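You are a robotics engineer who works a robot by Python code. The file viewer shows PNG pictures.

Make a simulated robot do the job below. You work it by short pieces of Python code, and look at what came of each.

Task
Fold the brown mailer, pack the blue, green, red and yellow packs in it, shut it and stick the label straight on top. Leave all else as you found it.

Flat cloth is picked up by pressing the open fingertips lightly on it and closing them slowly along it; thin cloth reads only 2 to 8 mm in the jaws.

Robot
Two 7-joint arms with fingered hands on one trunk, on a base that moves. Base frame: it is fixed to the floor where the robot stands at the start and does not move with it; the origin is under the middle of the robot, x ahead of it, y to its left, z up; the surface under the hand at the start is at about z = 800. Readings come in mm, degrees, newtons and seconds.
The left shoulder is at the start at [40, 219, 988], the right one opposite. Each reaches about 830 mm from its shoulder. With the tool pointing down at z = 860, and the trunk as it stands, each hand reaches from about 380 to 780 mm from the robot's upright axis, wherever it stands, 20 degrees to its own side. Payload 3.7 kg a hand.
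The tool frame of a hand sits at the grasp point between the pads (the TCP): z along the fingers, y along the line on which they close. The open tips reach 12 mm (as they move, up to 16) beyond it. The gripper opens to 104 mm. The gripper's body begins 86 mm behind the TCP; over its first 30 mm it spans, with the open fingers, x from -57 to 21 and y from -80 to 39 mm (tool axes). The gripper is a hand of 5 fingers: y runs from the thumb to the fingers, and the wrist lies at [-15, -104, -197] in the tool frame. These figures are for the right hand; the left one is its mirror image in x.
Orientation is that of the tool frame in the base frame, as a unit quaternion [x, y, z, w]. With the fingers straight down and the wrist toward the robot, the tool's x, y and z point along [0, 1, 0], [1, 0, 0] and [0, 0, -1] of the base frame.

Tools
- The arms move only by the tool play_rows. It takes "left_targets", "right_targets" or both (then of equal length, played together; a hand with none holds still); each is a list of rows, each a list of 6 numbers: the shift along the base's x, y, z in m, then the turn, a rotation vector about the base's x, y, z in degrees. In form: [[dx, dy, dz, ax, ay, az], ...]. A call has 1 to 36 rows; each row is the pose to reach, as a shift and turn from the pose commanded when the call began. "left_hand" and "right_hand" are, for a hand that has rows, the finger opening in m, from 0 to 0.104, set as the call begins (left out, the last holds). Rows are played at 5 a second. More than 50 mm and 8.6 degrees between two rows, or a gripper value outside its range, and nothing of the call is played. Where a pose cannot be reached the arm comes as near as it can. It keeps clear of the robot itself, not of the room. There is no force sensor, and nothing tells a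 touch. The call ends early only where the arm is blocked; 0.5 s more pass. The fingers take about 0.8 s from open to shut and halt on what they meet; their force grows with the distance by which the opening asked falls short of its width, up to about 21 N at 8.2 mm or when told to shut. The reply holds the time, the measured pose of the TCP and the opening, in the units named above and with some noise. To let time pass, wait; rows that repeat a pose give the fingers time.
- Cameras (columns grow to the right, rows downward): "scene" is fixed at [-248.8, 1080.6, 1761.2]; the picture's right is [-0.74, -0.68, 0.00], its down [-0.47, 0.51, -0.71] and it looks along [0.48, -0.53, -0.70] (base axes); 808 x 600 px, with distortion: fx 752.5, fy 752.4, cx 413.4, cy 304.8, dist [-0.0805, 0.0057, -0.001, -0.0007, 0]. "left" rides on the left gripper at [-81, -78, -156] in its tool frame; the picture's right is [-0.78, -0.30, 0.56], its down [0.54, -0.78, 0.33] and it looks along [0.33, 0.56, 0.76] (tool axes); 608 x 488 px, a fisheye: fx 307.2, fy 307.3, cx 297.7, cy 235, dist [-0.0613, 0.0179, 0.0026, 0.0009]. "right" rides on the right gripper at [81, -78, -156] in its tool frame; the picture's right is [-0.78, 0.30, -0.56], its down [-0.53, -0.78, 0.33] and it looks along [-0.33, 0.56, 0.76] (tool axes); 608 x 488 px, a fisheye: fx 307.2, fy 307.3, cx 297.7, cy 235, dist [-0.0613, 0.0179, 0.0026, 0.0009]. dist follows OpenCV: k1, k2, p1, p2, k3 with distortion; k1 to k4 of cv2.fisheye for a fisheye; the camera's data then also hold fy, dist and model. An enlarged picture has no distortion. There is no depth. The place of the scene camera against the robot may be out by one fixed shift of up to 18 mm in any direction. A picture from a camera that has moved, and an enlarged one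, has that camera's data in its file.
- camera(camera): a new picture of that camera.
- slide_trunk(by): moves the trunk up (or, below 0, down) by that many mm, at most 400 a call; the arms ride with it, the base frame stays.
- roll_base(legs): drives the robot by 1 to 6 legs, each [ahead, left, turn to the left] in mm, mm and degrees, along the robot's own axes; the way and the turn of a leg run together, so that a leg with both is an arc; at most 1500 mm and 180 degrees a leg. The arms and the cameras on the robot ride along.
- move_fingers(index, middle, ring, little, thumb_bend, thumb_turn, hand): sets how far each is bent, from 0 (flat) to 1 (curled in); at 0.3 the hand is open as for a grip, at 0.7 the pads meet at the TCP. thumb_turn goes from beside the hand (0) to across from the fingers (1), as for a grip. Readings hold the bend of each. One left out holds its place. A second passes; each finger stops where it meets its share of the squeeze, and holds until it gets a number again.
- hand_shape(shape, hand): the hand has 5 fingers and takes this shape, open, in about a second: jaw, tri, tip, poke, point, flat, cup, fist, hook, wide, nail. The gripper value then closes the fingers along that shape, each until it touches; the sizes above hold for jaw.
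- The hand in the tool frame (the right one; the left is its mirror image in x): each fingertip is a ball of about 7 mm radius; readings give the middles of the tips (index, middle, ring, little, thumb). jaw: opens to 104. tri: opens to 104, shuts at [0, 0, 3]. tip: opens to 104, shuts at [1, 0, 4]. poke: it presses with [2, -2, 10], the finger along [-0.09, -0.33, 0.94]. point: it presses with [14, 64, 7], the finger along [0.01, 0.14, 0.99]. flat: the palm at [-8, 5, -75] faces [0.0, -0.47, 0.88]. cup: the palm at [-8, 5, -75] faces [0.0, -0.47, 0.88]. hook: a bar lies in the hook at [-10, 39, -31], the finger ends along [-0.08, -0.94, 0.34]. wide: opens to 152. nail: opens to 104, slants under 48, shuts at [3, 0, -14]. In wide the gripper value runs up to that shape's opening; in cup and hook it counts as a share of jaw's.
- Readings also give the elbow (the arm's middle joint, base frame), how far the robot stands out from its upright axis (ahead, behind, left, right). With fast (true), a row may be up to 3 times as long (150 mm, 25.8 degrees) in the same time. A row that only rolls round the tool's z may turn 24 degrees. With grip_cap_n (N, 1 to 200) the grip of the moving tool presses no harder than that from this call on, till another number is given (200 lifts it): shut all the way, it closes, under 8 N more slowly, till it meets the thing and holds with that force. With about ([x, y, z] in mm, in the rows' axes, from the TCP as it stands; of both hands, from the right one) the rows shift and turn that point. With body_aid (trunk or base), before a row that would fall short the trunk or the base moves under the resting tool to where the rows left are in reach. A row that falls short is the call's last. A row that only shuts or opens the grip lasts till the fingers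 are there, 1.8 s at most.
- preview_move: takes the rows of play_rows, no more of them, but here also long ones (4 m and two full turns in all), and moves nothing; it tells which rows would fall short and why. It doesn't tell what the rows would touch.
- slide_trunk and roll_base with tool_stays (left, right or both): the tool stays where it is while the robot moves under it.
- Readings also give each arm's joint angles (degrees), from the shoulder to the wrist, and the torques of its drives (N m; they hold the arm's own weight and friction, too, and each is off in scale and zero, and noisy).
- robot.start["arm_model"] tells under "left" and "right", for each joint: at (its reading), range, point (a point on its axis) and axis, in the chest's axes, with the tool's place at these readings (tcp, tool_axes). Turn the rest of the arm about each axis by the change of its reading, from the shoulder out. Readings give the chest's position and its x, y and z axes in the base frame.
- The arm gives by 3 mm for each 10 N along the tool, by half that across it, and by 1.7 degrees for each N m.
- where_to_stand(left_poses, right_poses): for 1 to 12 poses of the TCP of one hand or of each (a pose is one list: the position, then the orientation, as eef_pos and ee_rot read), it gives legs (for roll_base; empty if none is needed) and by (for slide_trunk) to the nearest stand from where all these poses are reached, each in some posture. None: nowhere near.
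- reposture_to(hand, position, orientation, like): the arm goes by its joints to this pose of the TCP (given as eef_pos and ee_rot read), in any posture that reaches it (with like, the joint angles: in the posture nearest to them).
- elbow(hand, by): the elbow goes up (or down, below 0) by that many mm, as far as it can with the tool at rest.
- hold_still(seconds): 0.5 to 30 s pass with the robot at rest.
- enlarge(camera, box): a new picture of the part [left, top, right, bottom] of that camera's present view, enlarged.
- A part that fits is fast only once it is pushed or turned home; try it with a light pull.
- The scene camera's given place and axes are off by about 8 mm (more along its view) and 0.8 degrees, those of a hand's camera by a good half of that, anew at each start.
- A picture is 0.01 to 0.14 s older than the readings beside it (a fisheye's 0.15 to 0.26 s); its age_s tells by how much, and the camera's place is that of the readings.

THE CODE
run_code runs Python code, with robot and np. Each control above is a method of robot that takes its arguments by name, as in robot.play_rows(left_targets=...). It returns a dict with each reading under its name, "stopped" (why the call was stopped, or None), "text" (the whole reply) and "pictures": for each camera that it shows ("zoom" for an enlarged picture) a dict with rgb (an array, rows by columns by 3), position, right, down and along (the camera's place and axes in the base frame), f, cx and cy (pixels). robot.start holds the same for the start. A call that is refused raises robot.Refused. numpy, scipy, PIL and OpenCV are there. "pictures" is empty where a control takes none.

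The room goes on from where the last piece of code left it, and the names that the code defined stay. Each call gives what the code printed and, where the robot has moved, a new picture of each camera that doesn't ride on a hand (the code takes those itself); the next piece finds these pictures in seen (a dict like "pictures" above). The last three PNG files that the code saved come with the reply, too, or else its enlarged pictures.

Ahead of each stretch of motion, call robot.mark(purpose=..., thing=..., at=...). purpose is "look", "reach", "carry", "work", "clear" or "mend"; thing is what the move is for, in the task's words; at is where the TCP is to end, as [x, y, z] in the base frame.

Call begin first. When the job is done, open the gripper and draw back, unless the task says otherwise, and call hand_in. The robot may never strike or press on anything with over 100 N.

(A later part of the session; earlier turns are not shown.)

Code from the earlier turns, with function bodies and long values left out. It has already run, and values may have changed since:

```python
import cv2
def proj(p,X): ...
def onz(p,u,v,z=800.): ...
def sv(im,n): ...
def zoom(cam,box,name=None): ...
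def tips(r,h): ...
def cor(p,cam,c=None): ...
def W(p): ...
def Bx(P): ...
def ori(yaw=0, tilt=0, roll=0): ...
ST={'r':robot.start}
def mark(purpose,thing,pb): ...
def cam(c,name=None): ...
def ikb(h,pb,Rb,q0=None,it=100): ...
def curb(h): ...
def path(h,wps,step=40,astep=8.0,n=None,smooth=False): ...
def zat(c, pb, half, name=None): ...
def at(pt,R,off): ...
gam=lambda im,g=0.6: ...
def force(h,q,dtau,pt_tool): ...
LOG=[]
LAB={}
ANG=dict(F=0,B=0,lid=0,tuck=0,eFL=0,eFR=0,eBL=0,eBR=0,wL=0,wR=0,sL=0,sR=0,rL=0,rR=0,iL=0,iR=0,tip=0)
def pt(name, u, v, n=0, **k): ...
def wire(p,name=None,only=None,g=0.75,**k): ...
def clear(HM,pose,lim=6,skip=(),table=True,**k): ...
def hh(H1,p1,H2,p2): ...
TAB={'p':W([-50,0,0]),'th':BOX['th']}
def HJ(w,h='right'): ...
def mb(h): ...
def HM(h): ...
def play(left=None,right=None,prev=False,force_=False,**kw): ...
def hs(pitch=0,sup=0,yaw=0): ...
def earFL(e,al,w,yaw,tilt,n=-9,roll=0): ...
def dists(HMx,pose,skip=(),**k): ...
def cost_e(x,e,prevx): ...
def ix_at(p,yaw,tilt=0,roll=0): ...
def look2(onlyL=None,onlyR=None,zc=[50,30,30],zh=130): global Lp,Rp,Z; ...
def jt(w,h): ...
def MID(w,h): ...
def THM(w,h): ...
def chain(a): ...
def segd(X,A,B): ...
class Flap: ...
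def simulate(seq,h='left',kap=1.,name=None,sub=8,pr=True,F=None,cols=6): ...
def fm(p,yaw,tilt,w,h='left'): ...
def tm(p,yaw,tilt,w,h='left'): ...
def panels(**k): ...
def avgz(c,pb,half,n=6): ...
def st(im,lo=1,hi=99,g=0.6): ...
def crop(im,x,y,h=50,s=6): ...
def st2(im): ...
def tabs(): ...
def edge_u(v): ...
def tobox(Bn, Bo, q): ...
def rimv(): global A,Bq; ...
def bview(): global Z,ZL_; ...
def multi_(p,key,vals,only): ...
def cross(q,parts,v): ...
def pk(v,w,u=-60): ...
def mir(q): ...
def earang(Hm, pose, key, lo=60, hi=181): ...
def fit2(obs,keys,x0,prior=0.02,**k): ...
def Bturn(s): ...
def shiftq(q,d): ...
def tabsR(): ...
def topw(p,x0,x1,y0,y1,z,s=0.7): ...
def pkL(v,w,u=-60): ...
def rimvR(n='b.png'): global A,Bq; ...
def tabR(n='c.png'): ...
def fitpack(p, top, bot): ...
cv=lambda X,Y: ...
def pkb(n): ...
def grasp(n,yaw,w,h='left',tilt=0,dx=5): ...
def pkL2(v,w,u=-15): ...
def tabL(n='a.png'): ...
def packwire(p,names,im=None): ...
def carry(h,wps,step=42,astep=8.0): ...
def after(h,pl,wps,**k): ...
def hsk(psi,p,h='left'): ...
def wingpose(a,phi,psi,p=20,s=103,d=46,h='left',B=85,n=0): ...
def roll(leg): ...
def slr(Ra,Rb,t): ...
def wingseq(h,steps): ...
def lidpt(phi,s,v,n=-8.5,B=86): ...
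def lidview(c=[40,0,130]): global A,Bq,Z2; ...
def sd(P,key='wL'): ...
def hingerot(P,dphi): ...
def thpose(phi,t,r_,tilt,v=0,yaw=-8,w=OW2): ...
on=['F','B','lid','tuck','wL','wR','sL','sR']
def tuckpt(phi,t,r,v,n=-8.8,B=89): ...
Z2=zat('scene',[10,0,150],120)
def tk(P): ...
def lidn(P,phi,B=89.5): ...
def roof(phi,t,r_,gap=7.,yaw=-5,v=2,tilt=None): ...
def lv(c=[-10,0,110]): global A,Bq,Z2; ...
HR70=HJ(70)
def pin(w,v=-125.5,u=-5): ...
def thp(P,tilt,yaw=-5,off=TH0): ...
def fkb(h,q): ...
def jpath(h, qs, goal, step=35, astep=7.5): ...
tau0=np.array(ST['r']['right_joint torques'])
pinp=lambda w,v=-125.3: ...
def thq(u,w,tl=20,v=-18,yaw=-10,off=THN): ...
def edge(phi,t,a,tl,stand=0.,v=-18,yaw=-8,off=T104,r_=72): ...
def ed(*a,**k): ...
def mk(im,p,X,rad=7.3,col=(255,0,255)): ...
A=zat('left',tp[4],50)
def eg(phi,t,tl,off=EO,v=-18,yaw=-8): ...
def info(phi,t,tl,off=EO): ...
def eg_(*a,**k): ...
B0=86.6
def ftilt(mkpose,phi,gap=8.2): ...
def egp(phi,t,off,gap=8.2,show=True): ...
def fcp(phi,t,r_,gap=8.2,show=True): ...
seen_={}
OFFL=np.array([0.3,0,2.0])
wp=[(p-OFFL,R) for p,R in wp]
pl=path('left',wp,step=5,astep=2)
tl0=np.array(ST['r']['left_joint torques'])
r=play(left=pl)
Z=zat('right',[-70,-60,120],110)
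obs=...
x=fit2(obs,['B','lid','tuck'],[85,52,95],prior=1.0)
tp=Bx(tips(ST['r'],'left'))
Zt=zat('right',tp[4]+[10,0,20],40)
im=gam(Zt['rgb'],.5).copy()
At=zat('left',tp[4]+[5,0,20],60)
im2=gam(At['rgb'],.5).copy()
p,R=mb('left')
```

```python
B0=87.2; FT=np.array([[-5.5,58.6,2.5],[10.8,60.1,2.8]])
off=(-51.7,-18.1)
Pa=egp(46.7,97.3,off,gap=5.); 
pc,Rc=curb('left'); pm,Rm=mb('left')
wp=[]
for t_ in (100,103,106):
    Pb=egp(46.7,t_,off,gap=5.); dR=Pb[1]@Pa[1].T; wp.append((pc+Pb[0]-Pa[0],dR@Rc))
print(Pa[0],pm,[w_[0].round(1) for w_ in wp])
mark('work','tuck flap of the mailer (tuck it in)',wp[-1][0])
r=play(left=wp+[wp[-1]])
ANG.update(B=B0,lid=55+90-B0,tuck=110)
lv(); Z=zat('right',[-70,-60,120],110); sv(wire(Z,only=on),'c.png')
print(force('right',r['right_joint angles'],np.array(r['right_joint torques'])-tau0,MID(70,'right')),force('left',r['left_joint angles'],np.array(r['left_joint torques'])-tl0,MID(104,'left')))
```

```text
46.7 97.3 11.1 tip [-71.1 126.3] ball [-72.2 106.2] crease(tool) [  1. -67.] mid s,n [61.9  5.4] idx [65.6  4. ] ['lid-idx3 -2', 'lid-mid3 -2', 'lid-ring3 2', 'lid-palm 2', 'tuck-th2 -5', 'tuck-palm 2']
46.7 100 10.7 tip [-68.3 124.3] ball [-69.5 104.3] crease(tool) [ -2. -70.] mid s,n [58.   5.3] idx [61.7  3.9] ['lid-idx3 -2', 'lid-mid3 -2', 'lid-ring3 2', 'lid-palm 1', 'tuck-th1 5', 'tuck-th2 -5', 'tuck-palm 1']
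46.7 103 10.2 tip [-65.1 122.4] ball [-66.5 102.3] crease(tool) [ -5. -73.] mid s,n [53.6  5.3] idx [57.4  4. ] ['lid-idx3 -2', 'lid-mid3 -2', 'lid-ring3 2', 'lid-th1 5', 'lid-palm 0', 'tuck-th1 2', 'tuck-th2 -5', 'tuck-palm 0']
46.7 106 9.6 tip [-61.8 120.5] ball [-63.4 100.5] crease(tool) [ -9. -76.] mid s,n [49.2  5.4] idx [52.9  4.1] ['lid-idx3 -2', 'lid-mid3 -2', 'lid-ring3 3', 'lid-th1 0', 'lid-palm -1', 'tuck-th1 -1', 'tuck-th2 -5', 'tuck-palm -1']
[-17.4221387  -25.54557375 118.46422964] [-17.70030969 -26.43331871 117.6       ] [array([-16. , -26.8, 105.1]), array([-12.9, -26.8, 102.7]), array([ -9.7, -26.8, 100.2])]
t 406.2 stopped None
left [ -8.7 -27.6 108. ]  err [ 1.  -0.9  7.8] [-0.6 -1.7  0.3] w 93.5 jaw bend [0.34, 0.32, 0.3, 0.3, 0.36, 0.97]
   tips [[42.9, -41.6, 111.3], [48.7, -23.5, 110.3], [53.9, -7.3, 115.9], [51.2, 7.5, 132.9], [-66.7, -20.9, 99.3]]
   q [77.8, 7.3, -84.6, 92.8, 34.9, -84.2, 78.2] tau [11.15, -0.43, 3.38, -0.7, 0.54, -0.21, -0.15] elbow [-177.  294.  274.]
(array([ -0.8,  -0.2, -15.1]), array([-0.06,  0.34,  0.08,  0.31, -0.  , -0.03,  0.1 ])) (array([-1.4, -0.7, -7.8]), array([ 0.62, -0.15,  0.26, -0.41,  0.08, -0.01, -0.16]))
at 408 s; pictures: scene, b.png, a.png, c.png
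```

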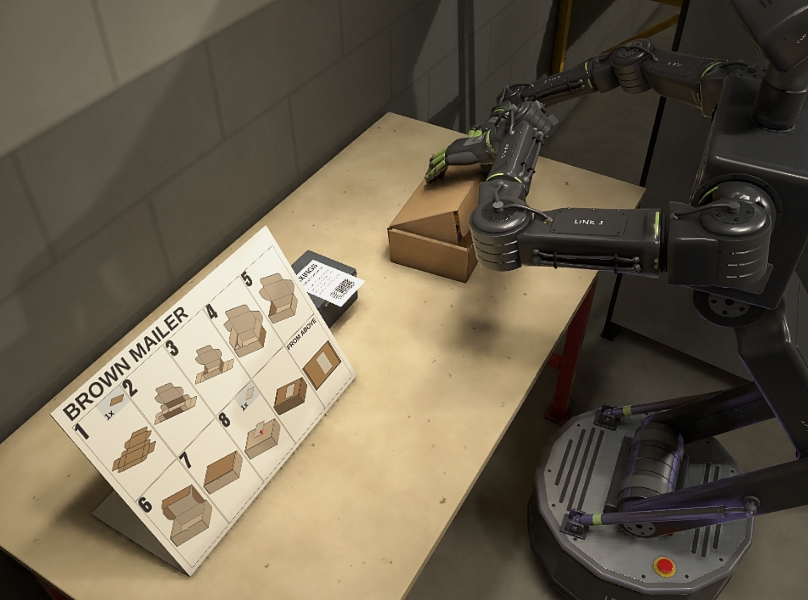

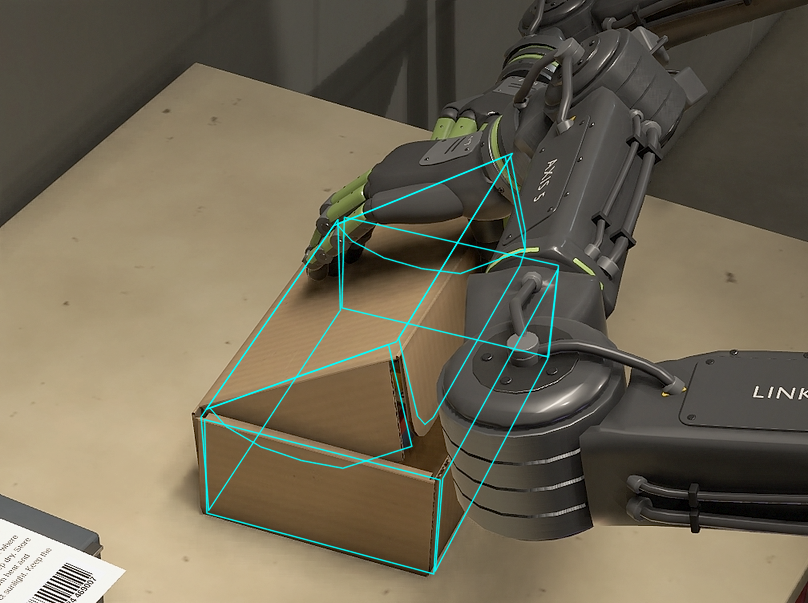

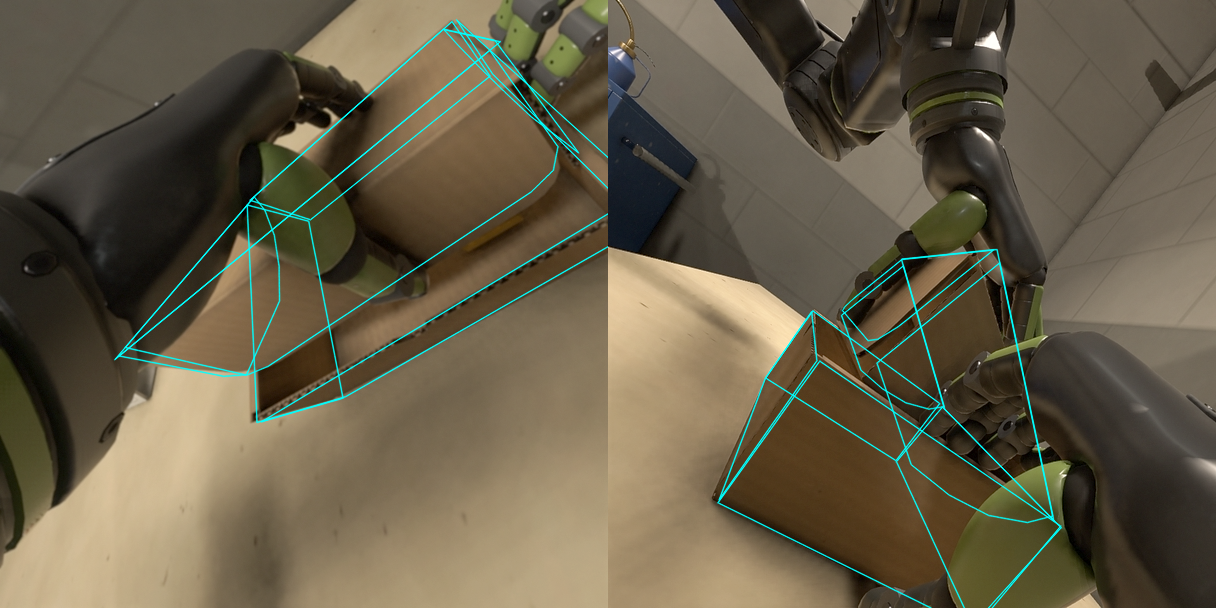

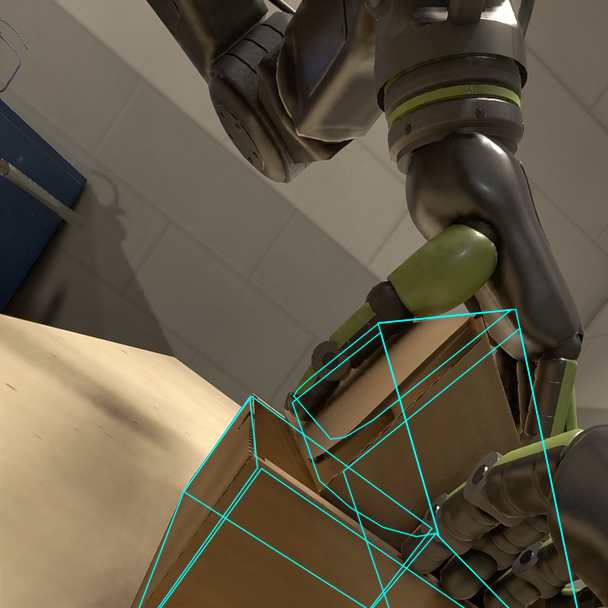

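```python
obs=[(Z2,'lid',311,114,399,355),(Z2,'lid',157,114,203,409),
(Z,'lid',311,-114,478,313),(A,'tuck',383,90,247,376),(A,'tuck',383,-90,532,192),(A,'tuck',368,-110,556,148),(A,'tuck',311,-110,500,85)]
x=fit2(obs,['B','lid','tuck'],[87,62,112],prior=1.0)
ANG.update(B=x[0],lid=x[1],tuck=x[2]); print(pt('tuck',383,0),pt('tuck',311,0),pt('lid',157,0))
wire(Z,'c.png',only=on); wire(A,'a.png',only=on,g=.6); wire(Z2,'b.png',only=on)
tp=Bx(tips(ST['r'],'left'))
print([np.round(lidn(t_,x[0]+x[1]-90,x[0]),1) for t_ in tp],tk(tp[4]),ST['r']['left_fingertips'])
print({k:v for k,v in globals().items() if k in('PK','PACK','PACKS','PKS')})
```

```text
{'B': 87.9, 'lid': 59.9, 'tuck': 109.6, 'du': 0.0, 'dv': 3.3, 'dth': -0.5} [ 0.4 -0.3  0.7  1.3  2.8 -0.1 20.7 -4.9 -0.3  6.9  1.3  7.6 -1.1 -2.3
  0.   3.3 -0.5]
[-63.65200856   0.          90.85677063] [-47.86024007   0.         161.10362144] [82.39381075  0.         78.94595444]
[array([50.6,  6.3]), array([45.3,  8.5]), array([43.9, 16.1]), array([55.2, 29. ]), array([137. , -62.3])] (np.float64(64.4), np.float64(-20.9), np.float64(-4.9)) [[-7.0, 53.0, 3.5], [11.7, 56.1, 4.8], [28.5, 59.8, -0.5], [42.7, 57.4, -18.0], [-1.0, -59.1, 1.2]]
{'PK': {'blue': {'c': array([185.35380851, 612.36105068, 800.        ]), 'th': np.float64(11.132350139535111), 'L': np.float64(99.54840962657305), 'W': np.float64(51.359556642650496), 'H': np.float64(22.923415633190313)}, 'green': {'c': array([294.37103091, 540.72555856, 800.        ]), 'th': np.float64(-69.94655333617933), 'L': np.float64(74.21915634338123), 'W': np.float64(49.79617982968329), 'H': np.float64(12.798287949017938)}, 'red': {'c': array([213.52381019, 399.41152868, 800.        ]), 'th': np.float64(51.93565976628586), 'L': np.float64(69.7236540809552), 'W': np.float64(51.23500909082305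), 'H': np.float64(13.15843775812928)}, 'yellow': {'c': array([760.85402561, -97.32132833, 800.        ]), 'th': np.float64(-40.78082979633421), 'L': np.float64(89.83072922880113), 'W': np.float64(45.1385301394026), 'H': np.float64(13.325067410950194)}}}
at 408 s; pictures: c.png, a.png, b.png
```

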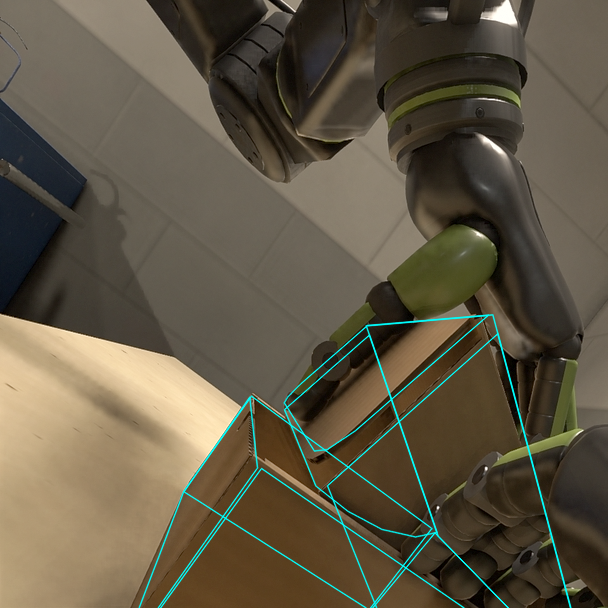

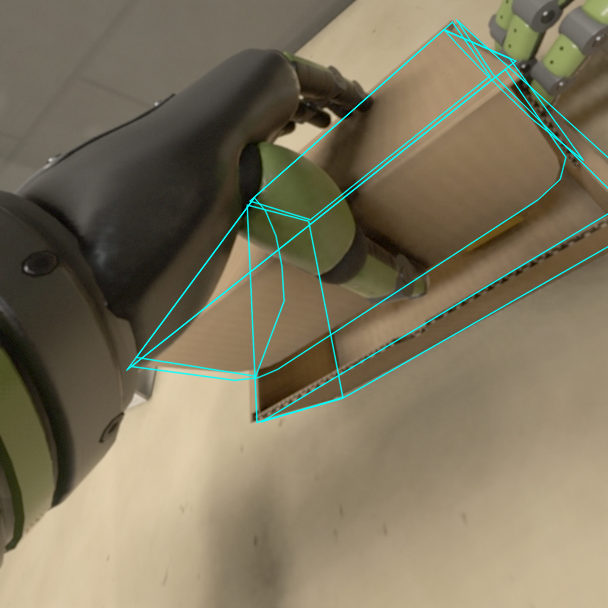

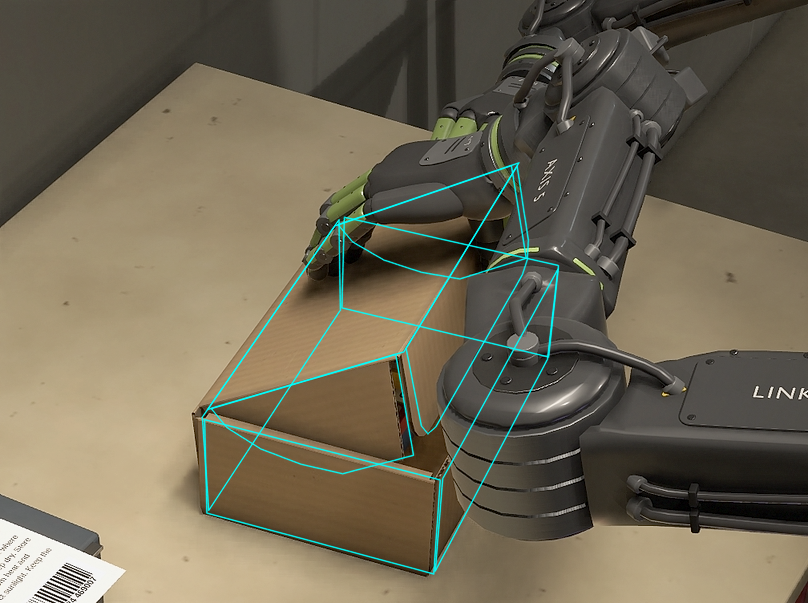

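```python
B0=88.; FM=np.array([-3,57,3.5]); TB=np.array([0,-60.,1])
def fpose(phi,s,tl,sink=7.,v=-35,yaw=-8):
    P=pt('lid',157+s,v,-8.5,B=B0,lid=phi+90-B0)-[0,0,sink]; return at(P,ori(yaw,tl),FM)
pm,Rm=mb('left'); print(pm+Rm@FM,pm+Rm@TB,curb('left')[0],np.degrees(np.arcsin(curb('left')[1][2,1])))
seq=[(62,48,4.),(67,50,2.),(71,54,0.5)]
for a in seq:
    P=fpose(*a); print(a,P[0].round(1),'finger',(P[0]+P[1]@FM).round(1),'ball',(P[0]+P[1]@TB).round(1),ikb('left',*P)[:4])
```

```text
[ 47.41500332 -38.20500373 111.79339338] [-67.51824415 -19.75332935  99.37830818] [ -9.67257048 -26.75074364 100.21830122] 5.522334472568501
(62, 48, 4.0) [-12.3 -24.1 101.5] finger [ 43.8 -35.  102. ] ball [-71.5 -15.8  96.3] (array([ 82.,   8., -89.,  91.,  42., -81.,  80.]), np.float64(0.0), np.float64(0.0), 31)
(67, 50, 2.0) [-16.6 -24.1 100.8] finger [ 39.5 -35.   99.3] ball [-76.  -15.7  97.7] (array([ 83.,   8., -90.,  91.,  45., -81.,  79.]), np.float64(0.0), np.float64(0.0), 31)
(71, 54, 0.5) [-22.1 -24.1 100.6] finger [ 33.9 -35.   97.6] ball [-81.5 -15.7  99. ] (array([ 84.,   7., -90.,  91.,  47., -81.,  80.]), np.float64(0.0), np.float64(0.0), 30)
at 408 s; pictures: none, as the robot has not moved
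```

```python
wp=[fpose(*a,v=-37.6) for a in [(62,47,3.5),(67,49,1.5),(71,52,0.)]]
pl=path('left',wp,step=3.5,astep=1.5)
mark('work','lid of the mailer (shut it)',wp[-1][0])
r=play(left=pl)
ANG.update(B=B0,lid=70+90-B0,tuck=100)
lv(); Z=zat('right',[-70,-60,100],110); sv(wire(Z,only=on),'c.png')
print(force('right',r['right_joint angles'],np.array(r['right_joint torques'])-tau0,MID(70,'right')),force('left',r['left_joint angles'],np.array(r['left_joint torques'])-tl0,MID(104,'left')))
```

```text
t 409.9 stopped None
left [-17.3 -27.6 106.7]  err [ 2.9 -1.   6.3] [-0.4 -1.6  0.2] w 92.2 jaw bend [0.33, 0.3, 0.3, 0.3, 0.38, 0.97]
   tips [[36.5, -41.6, 104.2], [44.1, -24.8, 104.0], [45.8, -7.5, 108.8], [44.8, 7.0, 126.2], [-75.1, -20.0, 103.7]]
   q [78.0, 6.7, -82.5, 90.7, 40.8, -85.6, 75.1] tau [11.77, -0.72, 3.4, 1.11, 1.0, -0.63, -0.15] elbow [-179.  292.  273.]
(array([  0.1,  -1.3, -16.5]), array([-0.17,  0.41, -0.3 ,  0.4 ,  0.08, -0.03, -0.09])) (array([-7.4,  1.1, -4.8]), array([ 0.94,  0.45, -0.12, -0.05,  0.07,  0.04, -0.16]))
at 412 s; pictures: scene, b.png, a.png, c.png
```

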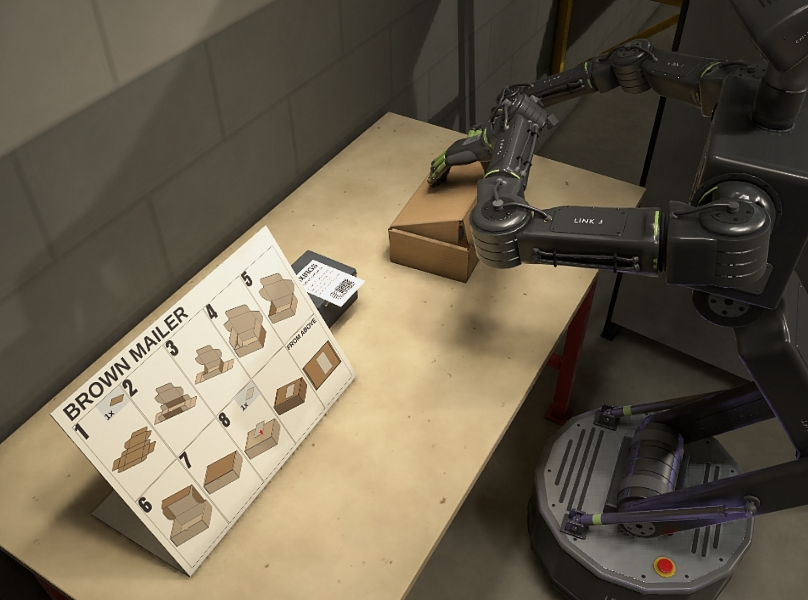

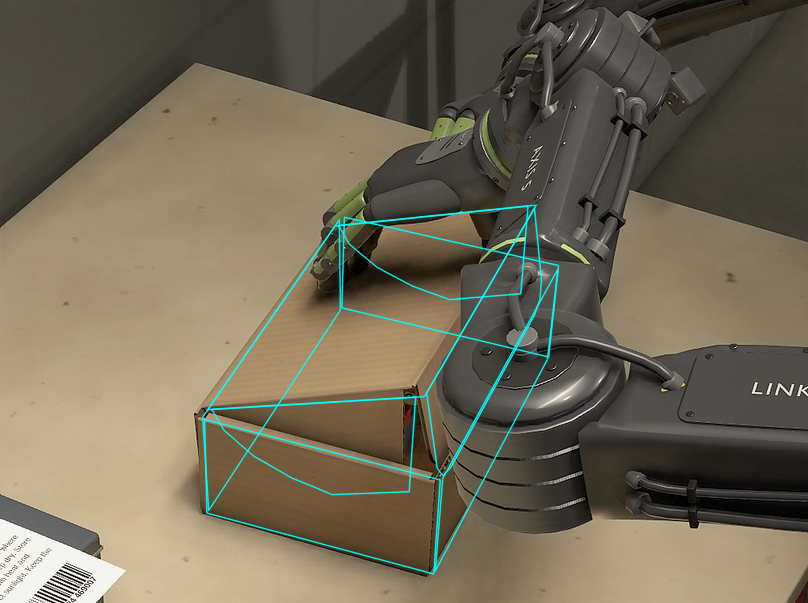

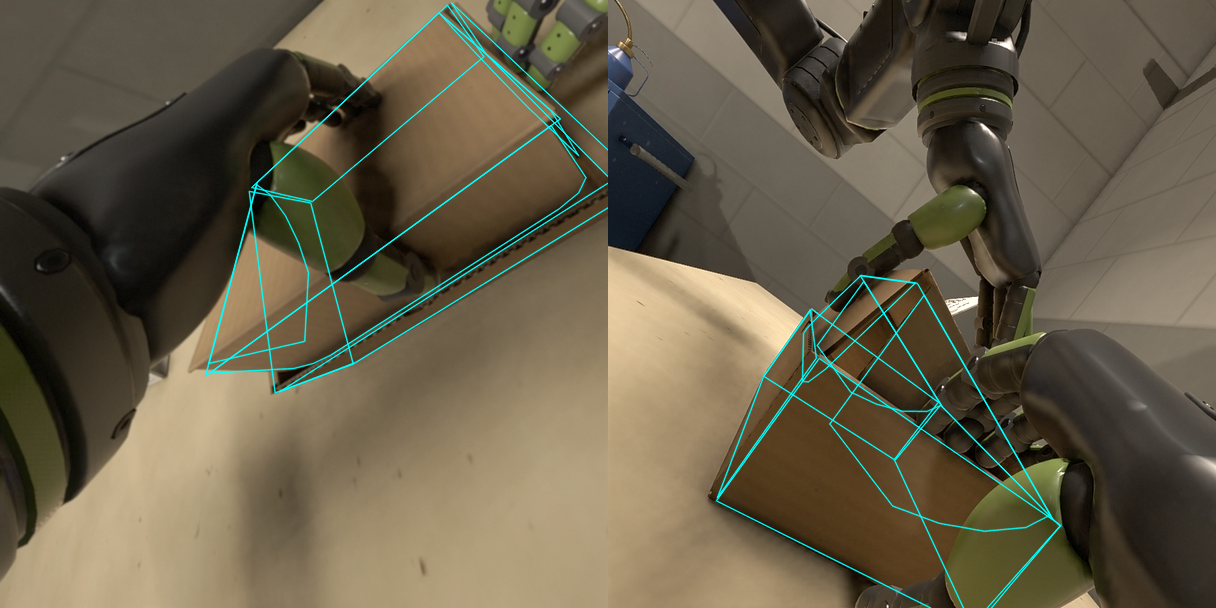

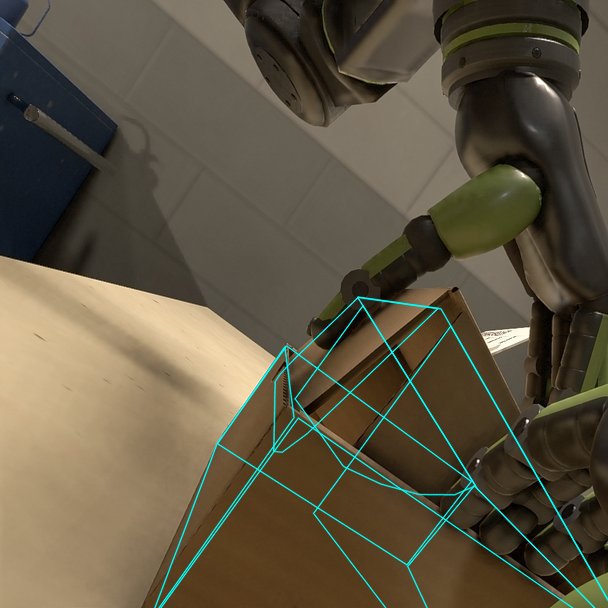

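```python
B0=89.
wp=[fpose(a[0],a[1],a[2],sink=a[3],v=-37.6) for a in [(75,60,-.5,7),(79,75,-.5,7),(83,95,0,6),(87,116,1,6),(90,130,2,6)]]
pl=path('left',wp,step=7,astep=1.5)
for P in wp: print((P[0]+P[1]@FM).round(1),(P[0]+P[1]@TB).round(1),hh(HM('left'),P,HR70,mb('right')))
mark('work','lid of the mailer (shut it)',wp[-1][0])
r=play(left=pl)
ANG.update(B=B0,lid=90+90-B0,tuck=90)
lv([-10,0,70]); Z=zat('right',[-70,-60,80],90); sv(wire(Z,only=on),'c.png')
print(force('right',r['right_joint angles'],np.array(r['right_joint torques'])-tau0,MID(70,'right')),force('left',r['left_joint angles'],np.array(r['left_joint torques'])-tl0,MID(104,'left')))
```

```text
[ 25.1 -37.6  95.7] [-90.3 -18.3  99.2] idx3-ring3 75
[  8.9 -37.6  94.6] [-106.6  -18.3   98.2] idx3-mid3 72
[-12.4 -37.6  93. ] [-127.8  -18.3   95.5] idx3-idx3 71
[-34.5 -37.6  87.5] [-150.   -18.3   88. ] idx2-idx3 71
[-49.1 -37.6  81.5] [-164.6  -18.3   79.9] idx2-idx3 74
t 415.4 stopped None
left [-104.6  -26.2   86. ]  err [0.7 0.5 3. ] [-0.3 -0.5  0.3] w 95.2 jaw bend [0.37, 0.3, 0.3, 0.3, 0.35, 0.97]
   tips [[-57.6, -39.0, 83.4], [-43.1, -23.3, 84.2], [-41.6, -5.9, 89.0], [-42.8, 8.6, 106.3], [-162.9, -18.7, 82.6]]
   q [75.1, 7.5, -86.6, 108.0, 36.6, -95.7, 88.4] tau [13.0, -2.1, 4.98, 1.72, 0.01, -0.06, 0.01] elbow [-183.  297.  255.]
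(array([  1.3,  -0.9, -16.8]), array([-0.26,  0.01, -0.11,  0.01,  0.04,  0.  , -0.05])) (array([-6.9,  0.7,  0.1]), array([-0.43, -0.51, -0.19,  0.02, -0.07, -0.05, -0.01]))
at 417 s; pictures: scene, b.png, a.png, c.png
```

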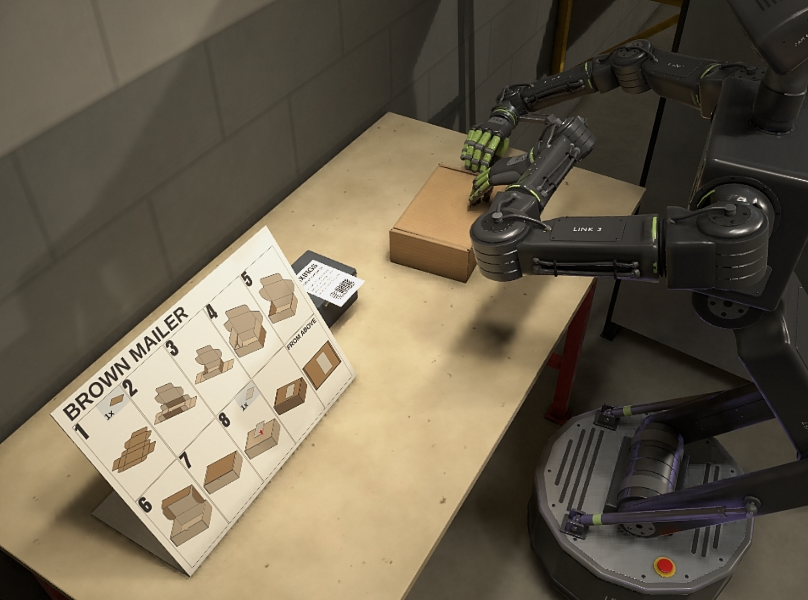

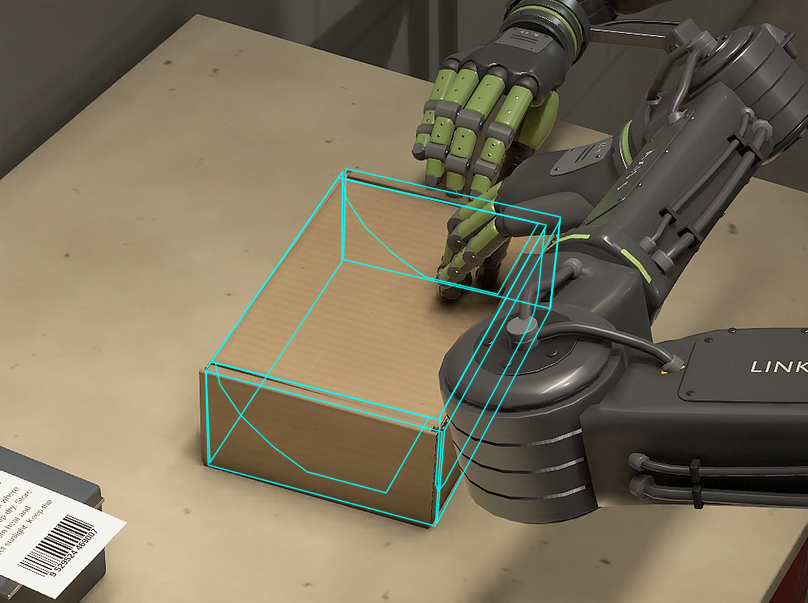

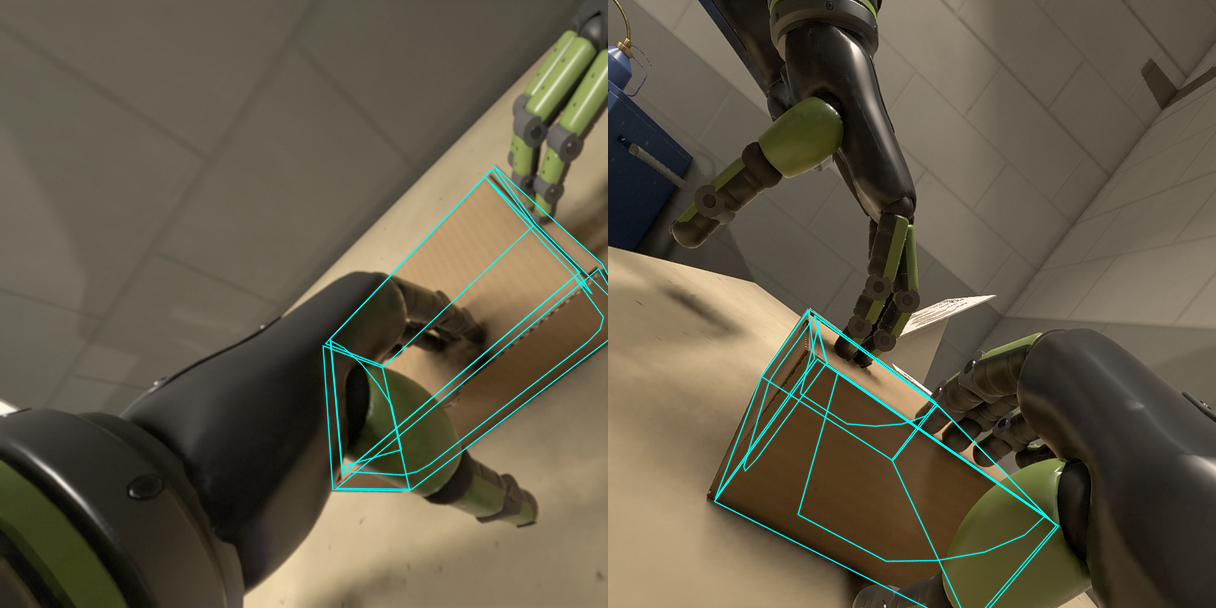

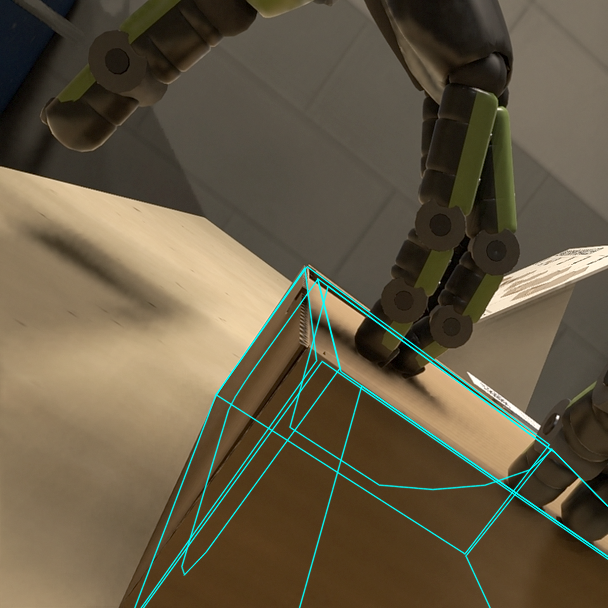

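```python
pc,Rc=curb('left')
mark('work','lid of the mailer (press it home)',pc-[0,0,7])
r=play(left=[(pc-[0,0,3.5],Rc),(pc-[0,0,7],Rc)])
print(force('left',r['left_joint angles'],np.array(r['left_joint torques'])-tl0,MID(104,'left')))
G=(pc+[-5,25,45],ori(-8,10))
mark('clear','lid of the mailer',G[0])
r=play(left=carry('left',[(pc+[0,0,12],Rc),G],step=18))
lv([-10,0,70]); Z=zat('right',[-50,-60,80],90); sv(gam(Z['rgb'],.7),'c.png')
```

```text
t 418.2 stopped None
left [-104.8  -27.6   83.7]  err [ 0.5 -1.   7.7] [-0.4 -1.6  0.5] w 96.5 jaw bend [0.3, 0.3, 0.3, 0.3, 0.35, 0.97]
   tips [[-48.2, -41.9, 83.5], [-44.7, -23.4, 84.1], [-41.9, -7.2, 87.9], [-43.6, 7.4, 105.2], [-163.1, -20.3, 79.2]]
   q [74.8, 7.2, -87.3, 108.3, 35.1, -95.9, 89.0] tau [9.82, -0.97, 2.14, 0.12, 0.83, 0.28, 0.06] elbow [-181.  297.  252.]
(array([-2.6, -1.3, -9.7]), array([-0.3 , -0.37, -0.41,  0.19, -0.09, -0.03,  0.07]))
t 420.2 stopped None
left [-108.7   -3.1  128.4]  err [ 1.5 -1.4  0.4] [-0.1  0.1  0.2] w 96.1 jaw bend [0.3, 0.3, 0.3, 0.3, 0.35, 0.97]
   tips [[-51.8, -16.8, 135.7], [-48.4, 1.1, 134.7], [-46.6, 17.2, 139.2], [-50.0, 32.0, 156.0], [-167.8, 4.9, 116.7]]
   q [78.4, 11.2, -86.0, 117.9, 33.3, -100.7, 90.9] tau [14.35, -1.64, 6.35, 0.87, -1.03, 0.1, 0.03] elbow [-180.  318.  277.]
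at 422 s; pictures: scene, b.png, a.png, c.png
```

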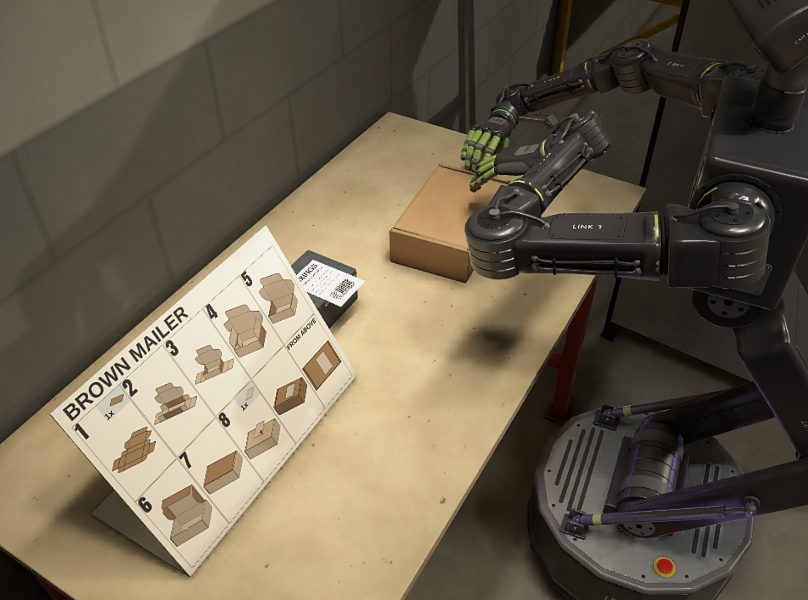

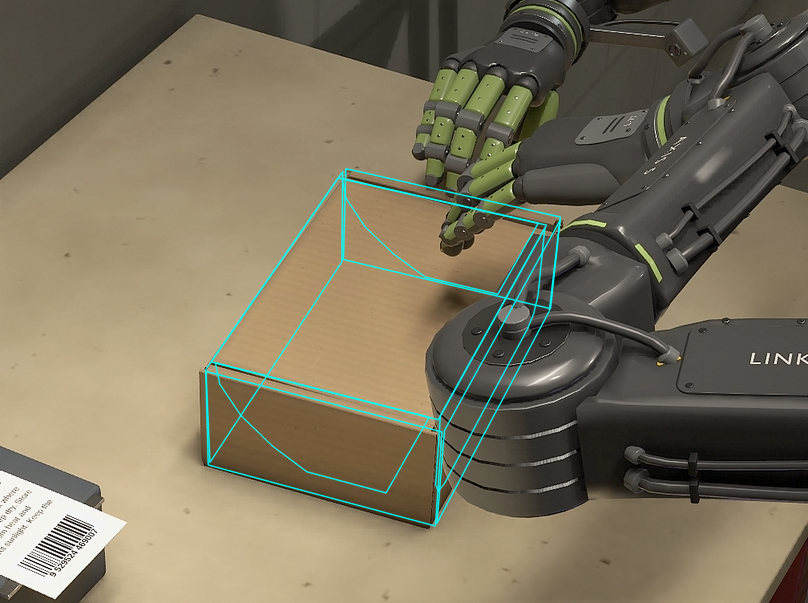

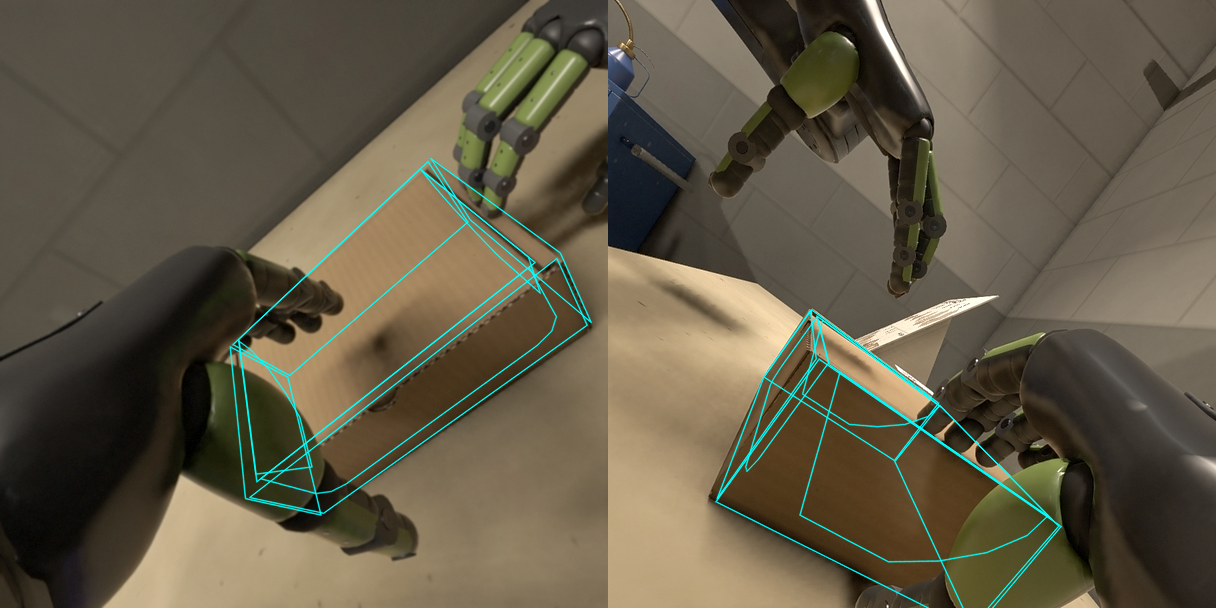

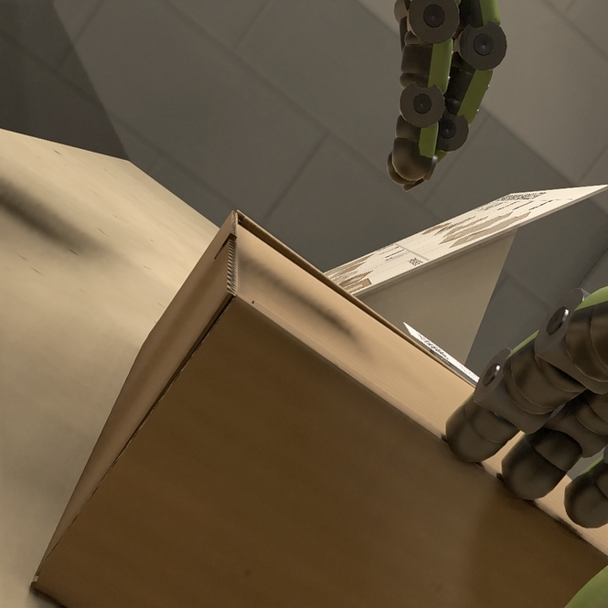

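```python
print(LAB,{k:Bx(np.array(v,float)).round(1) for k,v in LAB.items()} if isinstance(LAB,dict) else Bx(LAB)); print(TAB,Bx(TAB['p']))
Lc=Bx(np.array([523,438,868.]))
Zl=avgz('scene',Lc,50,n=6); Zl['rgb']=Zl['rgb'].astype(np.uint8); sv(gam(Zl['rgb'],.6),'a.png')
zz=zoom('scene',[205,325,355,475]); sv(zz['rgb'],'b.png')
Zr=zat('right',Lc,25); sv(gam(Zr['rgb'],.7),'c.png')
```

```text
{'nearR': array([476.7, 387.2, 875.4]), 'nearL': array([458.9, 459.3, 872.9]), 'farR': array([588. , 415.1, 876.9]), 'farL': array([569.1, 490.6, 873.3]), 'dispNRbot': array([514.5, 376. , 801.4]), 'dispNRtop': array([515.4, 374.6, 874.8]), 'dispFRtop': array([617.9, 401.7, 874.5]), 'barL': array([477.4, 478.3, 874.4])} {'nearR': array([ 67. , 265.6,  75.4]), 'nearL': array([ 75.3, 339.4,  72.9]), 'farR': array([181.1, 253.2,  76.9]), 'farL': array([189.5, 330.6,  73.3]), 'dispNRbot': array([ 98.6, 242. ,   1.4]), 'dispNRtop': array([ 98.9, 240.4,  74.8]), 'dispFRtop': array([204.5, 230.3,  74.5]), 'barL': array([ 99.2, 350.8,  74.4])}
{'p': array([213.73372224,  31.49796798, 800.        ]), 'th': np.float64(12.740429002773247)} [-302.89518169   23.01107066    0.        ]
at 426 s; pictures: a.png, b.png, c.png
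```

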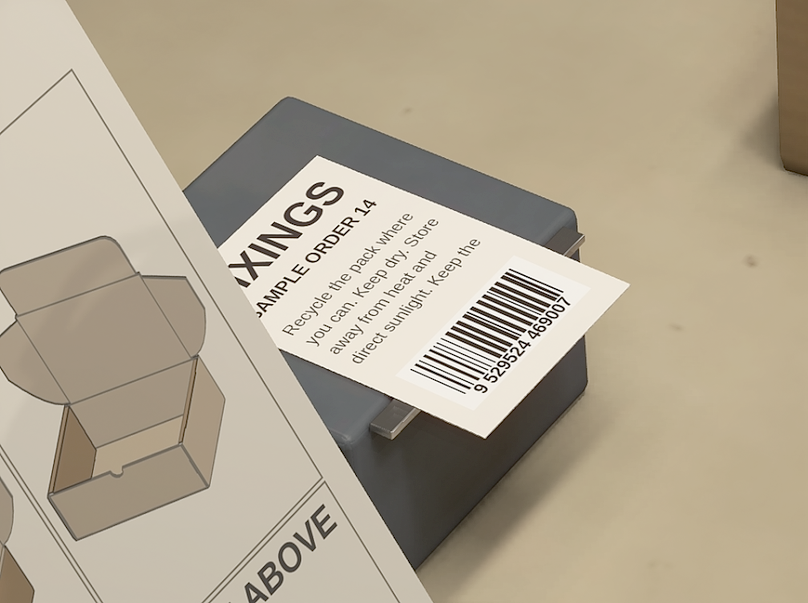

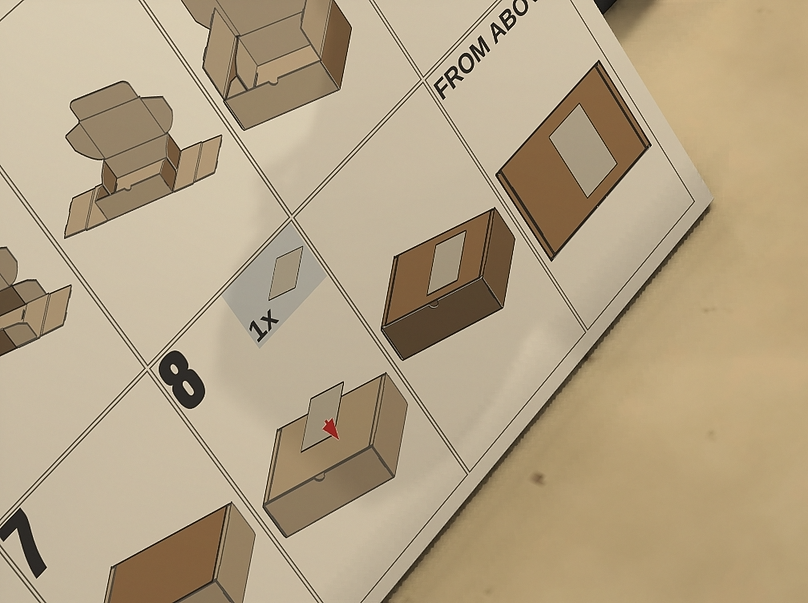

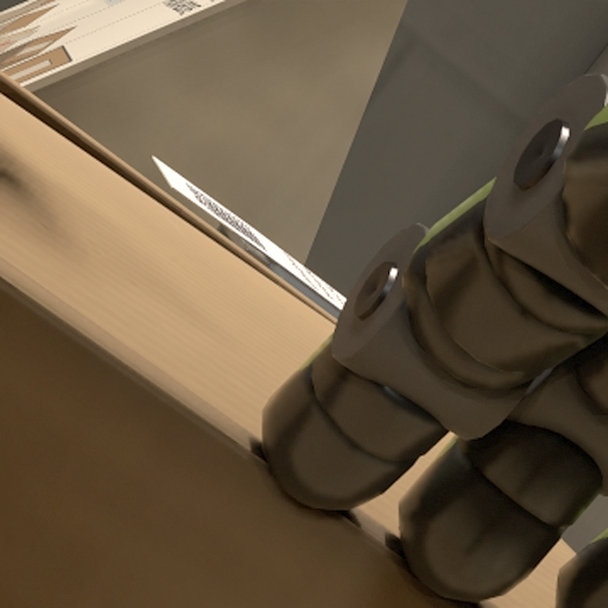

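```python
k=0
for r_ in LOG:
    for h in ('left','right'):
        if h+'_bend' in r_ and r_[h+'_grip_width']<4 and r_[h+'_shape'] in('jaw','tri'):
            k+=1
            if k%9==0: print(h,r_[h+'_shape'],r_[h+'_grip_width'],r_[h+'_fingertips'])
pts={'nearR':(630,285),'nearL':(485,438),'farR':(318,156)}
for z in (874,876): print(z,{k:Bx(onz(Zl,*p_,z=z)).round(1) for k,p_ in pts.items()})
print('bar',[Bx(onz(Zl,*p_,z=874)).round(1) for p_ in [(585,238),(391,433),(371,422)]],'disp',[Bx(onz(Zl,*p_,z=873)).round(1) for p_ in [(290,97),(575,215)]])
S=cor(cam('scene'),'scene'); print('board foot',[Bx(onz(S,*p_,z=800)).round() for p_ in [(355,378),(190,577)]])
for tl in (55,62,66):
  P=at((84,298,75),ori(-5,tl),[0,0,3])
  for qq in ([78,11,-86,118,33,-101,91],[60,20,-90,100,-30,-80,80],[40,30,-70,100,-40,-60,60],[70,40,-100,95,-20,-70,90]):
    print(tl,ikb('left',*P,q0=qq),(P[0]+P[1]@[15,-104,-197]).round())
```

```text
left jaw 0.1 [[-5.5, 4.0, 3.3], [11.3, 3.0, 3.1], [27.8, 0.0, 0.4], [42.3, 2.4, -11.9], [0.9, -8.7, 1.5]]
right jaw 0.6 [[7.0, 10.4, 5.3], [-11.4, 8.2, 6.9], [-27.3, 2.9, -0.6], [-41.4, 1.2, -11.1], [-1.0, -12.0, 3.1]]
874 {'nearR': array([ 68.2, 269.7,  74. ]), 'nearL': array([ 79.1, 344.5,  74. ]), 'farR': array([181. , 252.4,  74. ])}
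876 {'nearR': array([ 67.2, 271.7,  76. ]), 'nearL': array([ 78. , 346.4,  76. ]), 'farR': array([179.7, 254.4,  76. ])}
bar [array([ 89.4, 255.8,  74. ]), array([104.8, 352.9,  74. ]), array([112.2, 351. ,  74. ])] disp [array([202.8, 229.6,  73. ]), array([ 97.2, 246.4,  73. ])]
board foot [array([ 19., 425.,  -0.]), array([ 74., 836.,   0.])]
55 (array([ 33.,  51., -58.,  99., -51., -39., 109.]), np.float64(0.0), np.float64(0.0), 45, array([-362.,  511.,  167.])) [-137.  332.  105.]
55 (array([ 30.,  50., -54.,  99., -51., -37., 107.]), np.float64(0.0), np.float64(0.0), 45, array([-368.,  507.,  158.])) [-137.  332.  105.]
55 (array([ 20.,  43., -37.,  99., -48., -29.,  94.]), np.float64(0.0), np.float64(0.0), 45, array([-390.,  482.,  118.])) [-137.  332.  105.]
55 (array([ 33.,  51., -57.,  99., -51., -38., 109.]), np.float64(0.0), np.float64(0.0), 45, array([-363.,  510.,  165.])) [-137.  332.  105.]
62 (array([ 31.,  49., -58.,  95., -67., -42., 122.]), np.float64(0.0), np.float64(0.0), 49, array([-365.,  503.,  156.])) [-139.  333.   77.]
62 (array([ 28.,  48., -54.,  95., -68., -39., 120.]), np.float64(0.0), np.float64(0.0), 49, array([-371.,  499.,  146.])) [-139.  333.   77.]
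62 (array([ 17.,  40., -35.,  95., -72., -28., 113.]), np.float64(0.0), np.float64(0.0), 49, array([-399.,  468.,  102.])) [-139.  333.   77.]
62 (array([ 30.,  49., -57.,  95., -67., -41., 121.]), np.float64(0.0), np.float64(0.0), 49, array([-367.,  502.,  152.])) [-139.  333.   77.]
66 (array([ 32.,  49., -61.,  93., -75., -45., 129.]), np.float64(0.0), np.float64(0.0), 43, array([-362.,  500.,  154.])) [-139.  333.   61.]
66 (array([ 29.,  47., -57.,  93., -76., -43., 128.]), np.float64(0.0), np.float64(0.0), 44, array([-367.,  496.,  146.])) [-139.  333.   61.]
66 (array([ 21.,  42., -43.,  93., -81., -35., 125.]), np.float64(0.0), np.float64(0.0), 47, array([-388.,  478.,  116.])) [-139.  333.   61.]
66 (array([ 31.,  48., -59.,  93., -75., -45., 128.]), np.float64(0.0), np.float64(0.0), 44, array([-364.,  499.,  150.])) [-139.  333.   61.]
at 428 s; pictures: none, as the robot has not moved
```

```python
for yaw,tl in [(87,5),(70,5),(55,5),(40,5),(70,20),(55,-5)]:
    P=at((45,-5,86),ori(yaw,tl),[0,7,4]); print(yaw,tl,ikb('right',*P))
PG=at((73.5-38*np.cos(np.radians(8.5)),307.5+38*np.sin(np.radians(8.5)),78),ori(-8.5,62),[0,0,3])
wl=[(np.array([-100,110,135.]),ori(-8,28)),(np.array([-45,255,110.]),ori(-8.5,52)),PG]
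pl=carry('left',wl,step=32,astep=6)
HL30=HJ(30,'left')
print(len(pl),[clear(HL30,P,lim=15) for P in pl])
play(left=pl,prev=True)
for yaw in(-8.5,0): 
  for tl in (62,72): print(ikb('left',*at((-38,0,110),ori(yaw,tl),[0,0,3]),q0=[33,51,-58,99,-60,-40,115]))
```

```text
87 5 (array([ 84.,  24., -92.,  58., -55.,  62., 115.]), np.float64(0.0), np.float64(0.0), 47, array([-200., -279.,  307.]))
70 5 (array([  92.,   29., -106.,   73.,  -55.,   42.,  136.]), np.float64(0.0), np.float64(0.0), 36, array([-211., -306.,  342.]))
55 5 (array([ 112.,   21., -140.,   83.,  -26.,   17.,  138.]), np.float64(0.0), np.float64(0.0), 7, array([-212., -270.,  435.]))
40 5 (array([ 122.,   11., -147.,   91.,   29.,    2.,  108.]), np.float64(74.5), np.float64(8.0), 0, array([-220., -217.,  487.]))
70 20 (array([  85.,   36., -101.,   76.,  -40.,   33.,  117.]), np.float64(0.0), np.float64(0.0), 46, array([-231., -339.,  310.]))
55 -5 (array([ 109.,   19., -132.,   76.,  -48.,   32.,  158.]), np.float64(0.0), np.float64(0.0), 14, array([-203., -255.,  423.]))
14 [[], [], [], [], [], [], [], [], [], [], [], [], [], []]
every row is in reach
left fingertips at the last pose, as now bent (base frame): [[461.0, 421.0, 931.0], [458.0, 438.0, 931.0], [452.0, 454.0, 933.0], [431.0, 465.0, 940.0], [403.0, 415.0, 827.0]]
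(array([ 21.,  10., -64., 107., -66., -60.,  76.]), np.float64(0.0), np.float64(0.0), 33, array([-367.,  313.,   47.]))
(array([ 21.,  11., -67., 101., -83., -60.,  91.]), np.float64(0.0), np.float64(0.0), 34, array([-368.,  318.,   48.]))
(array([ 20.,   4., -63., 103., -72., -67.,  75.]), np.float64(0.0), np.float64(0.0), 27, array([-373.,  278.,   42.]))
(array([ 20.,   5., -66.,  96., -86., -67.,  87.]), np.float64(0.0), np.float64(0.0), 28, array([-372.,  285.,   43.]))
at 430 s; pictures: scene
```

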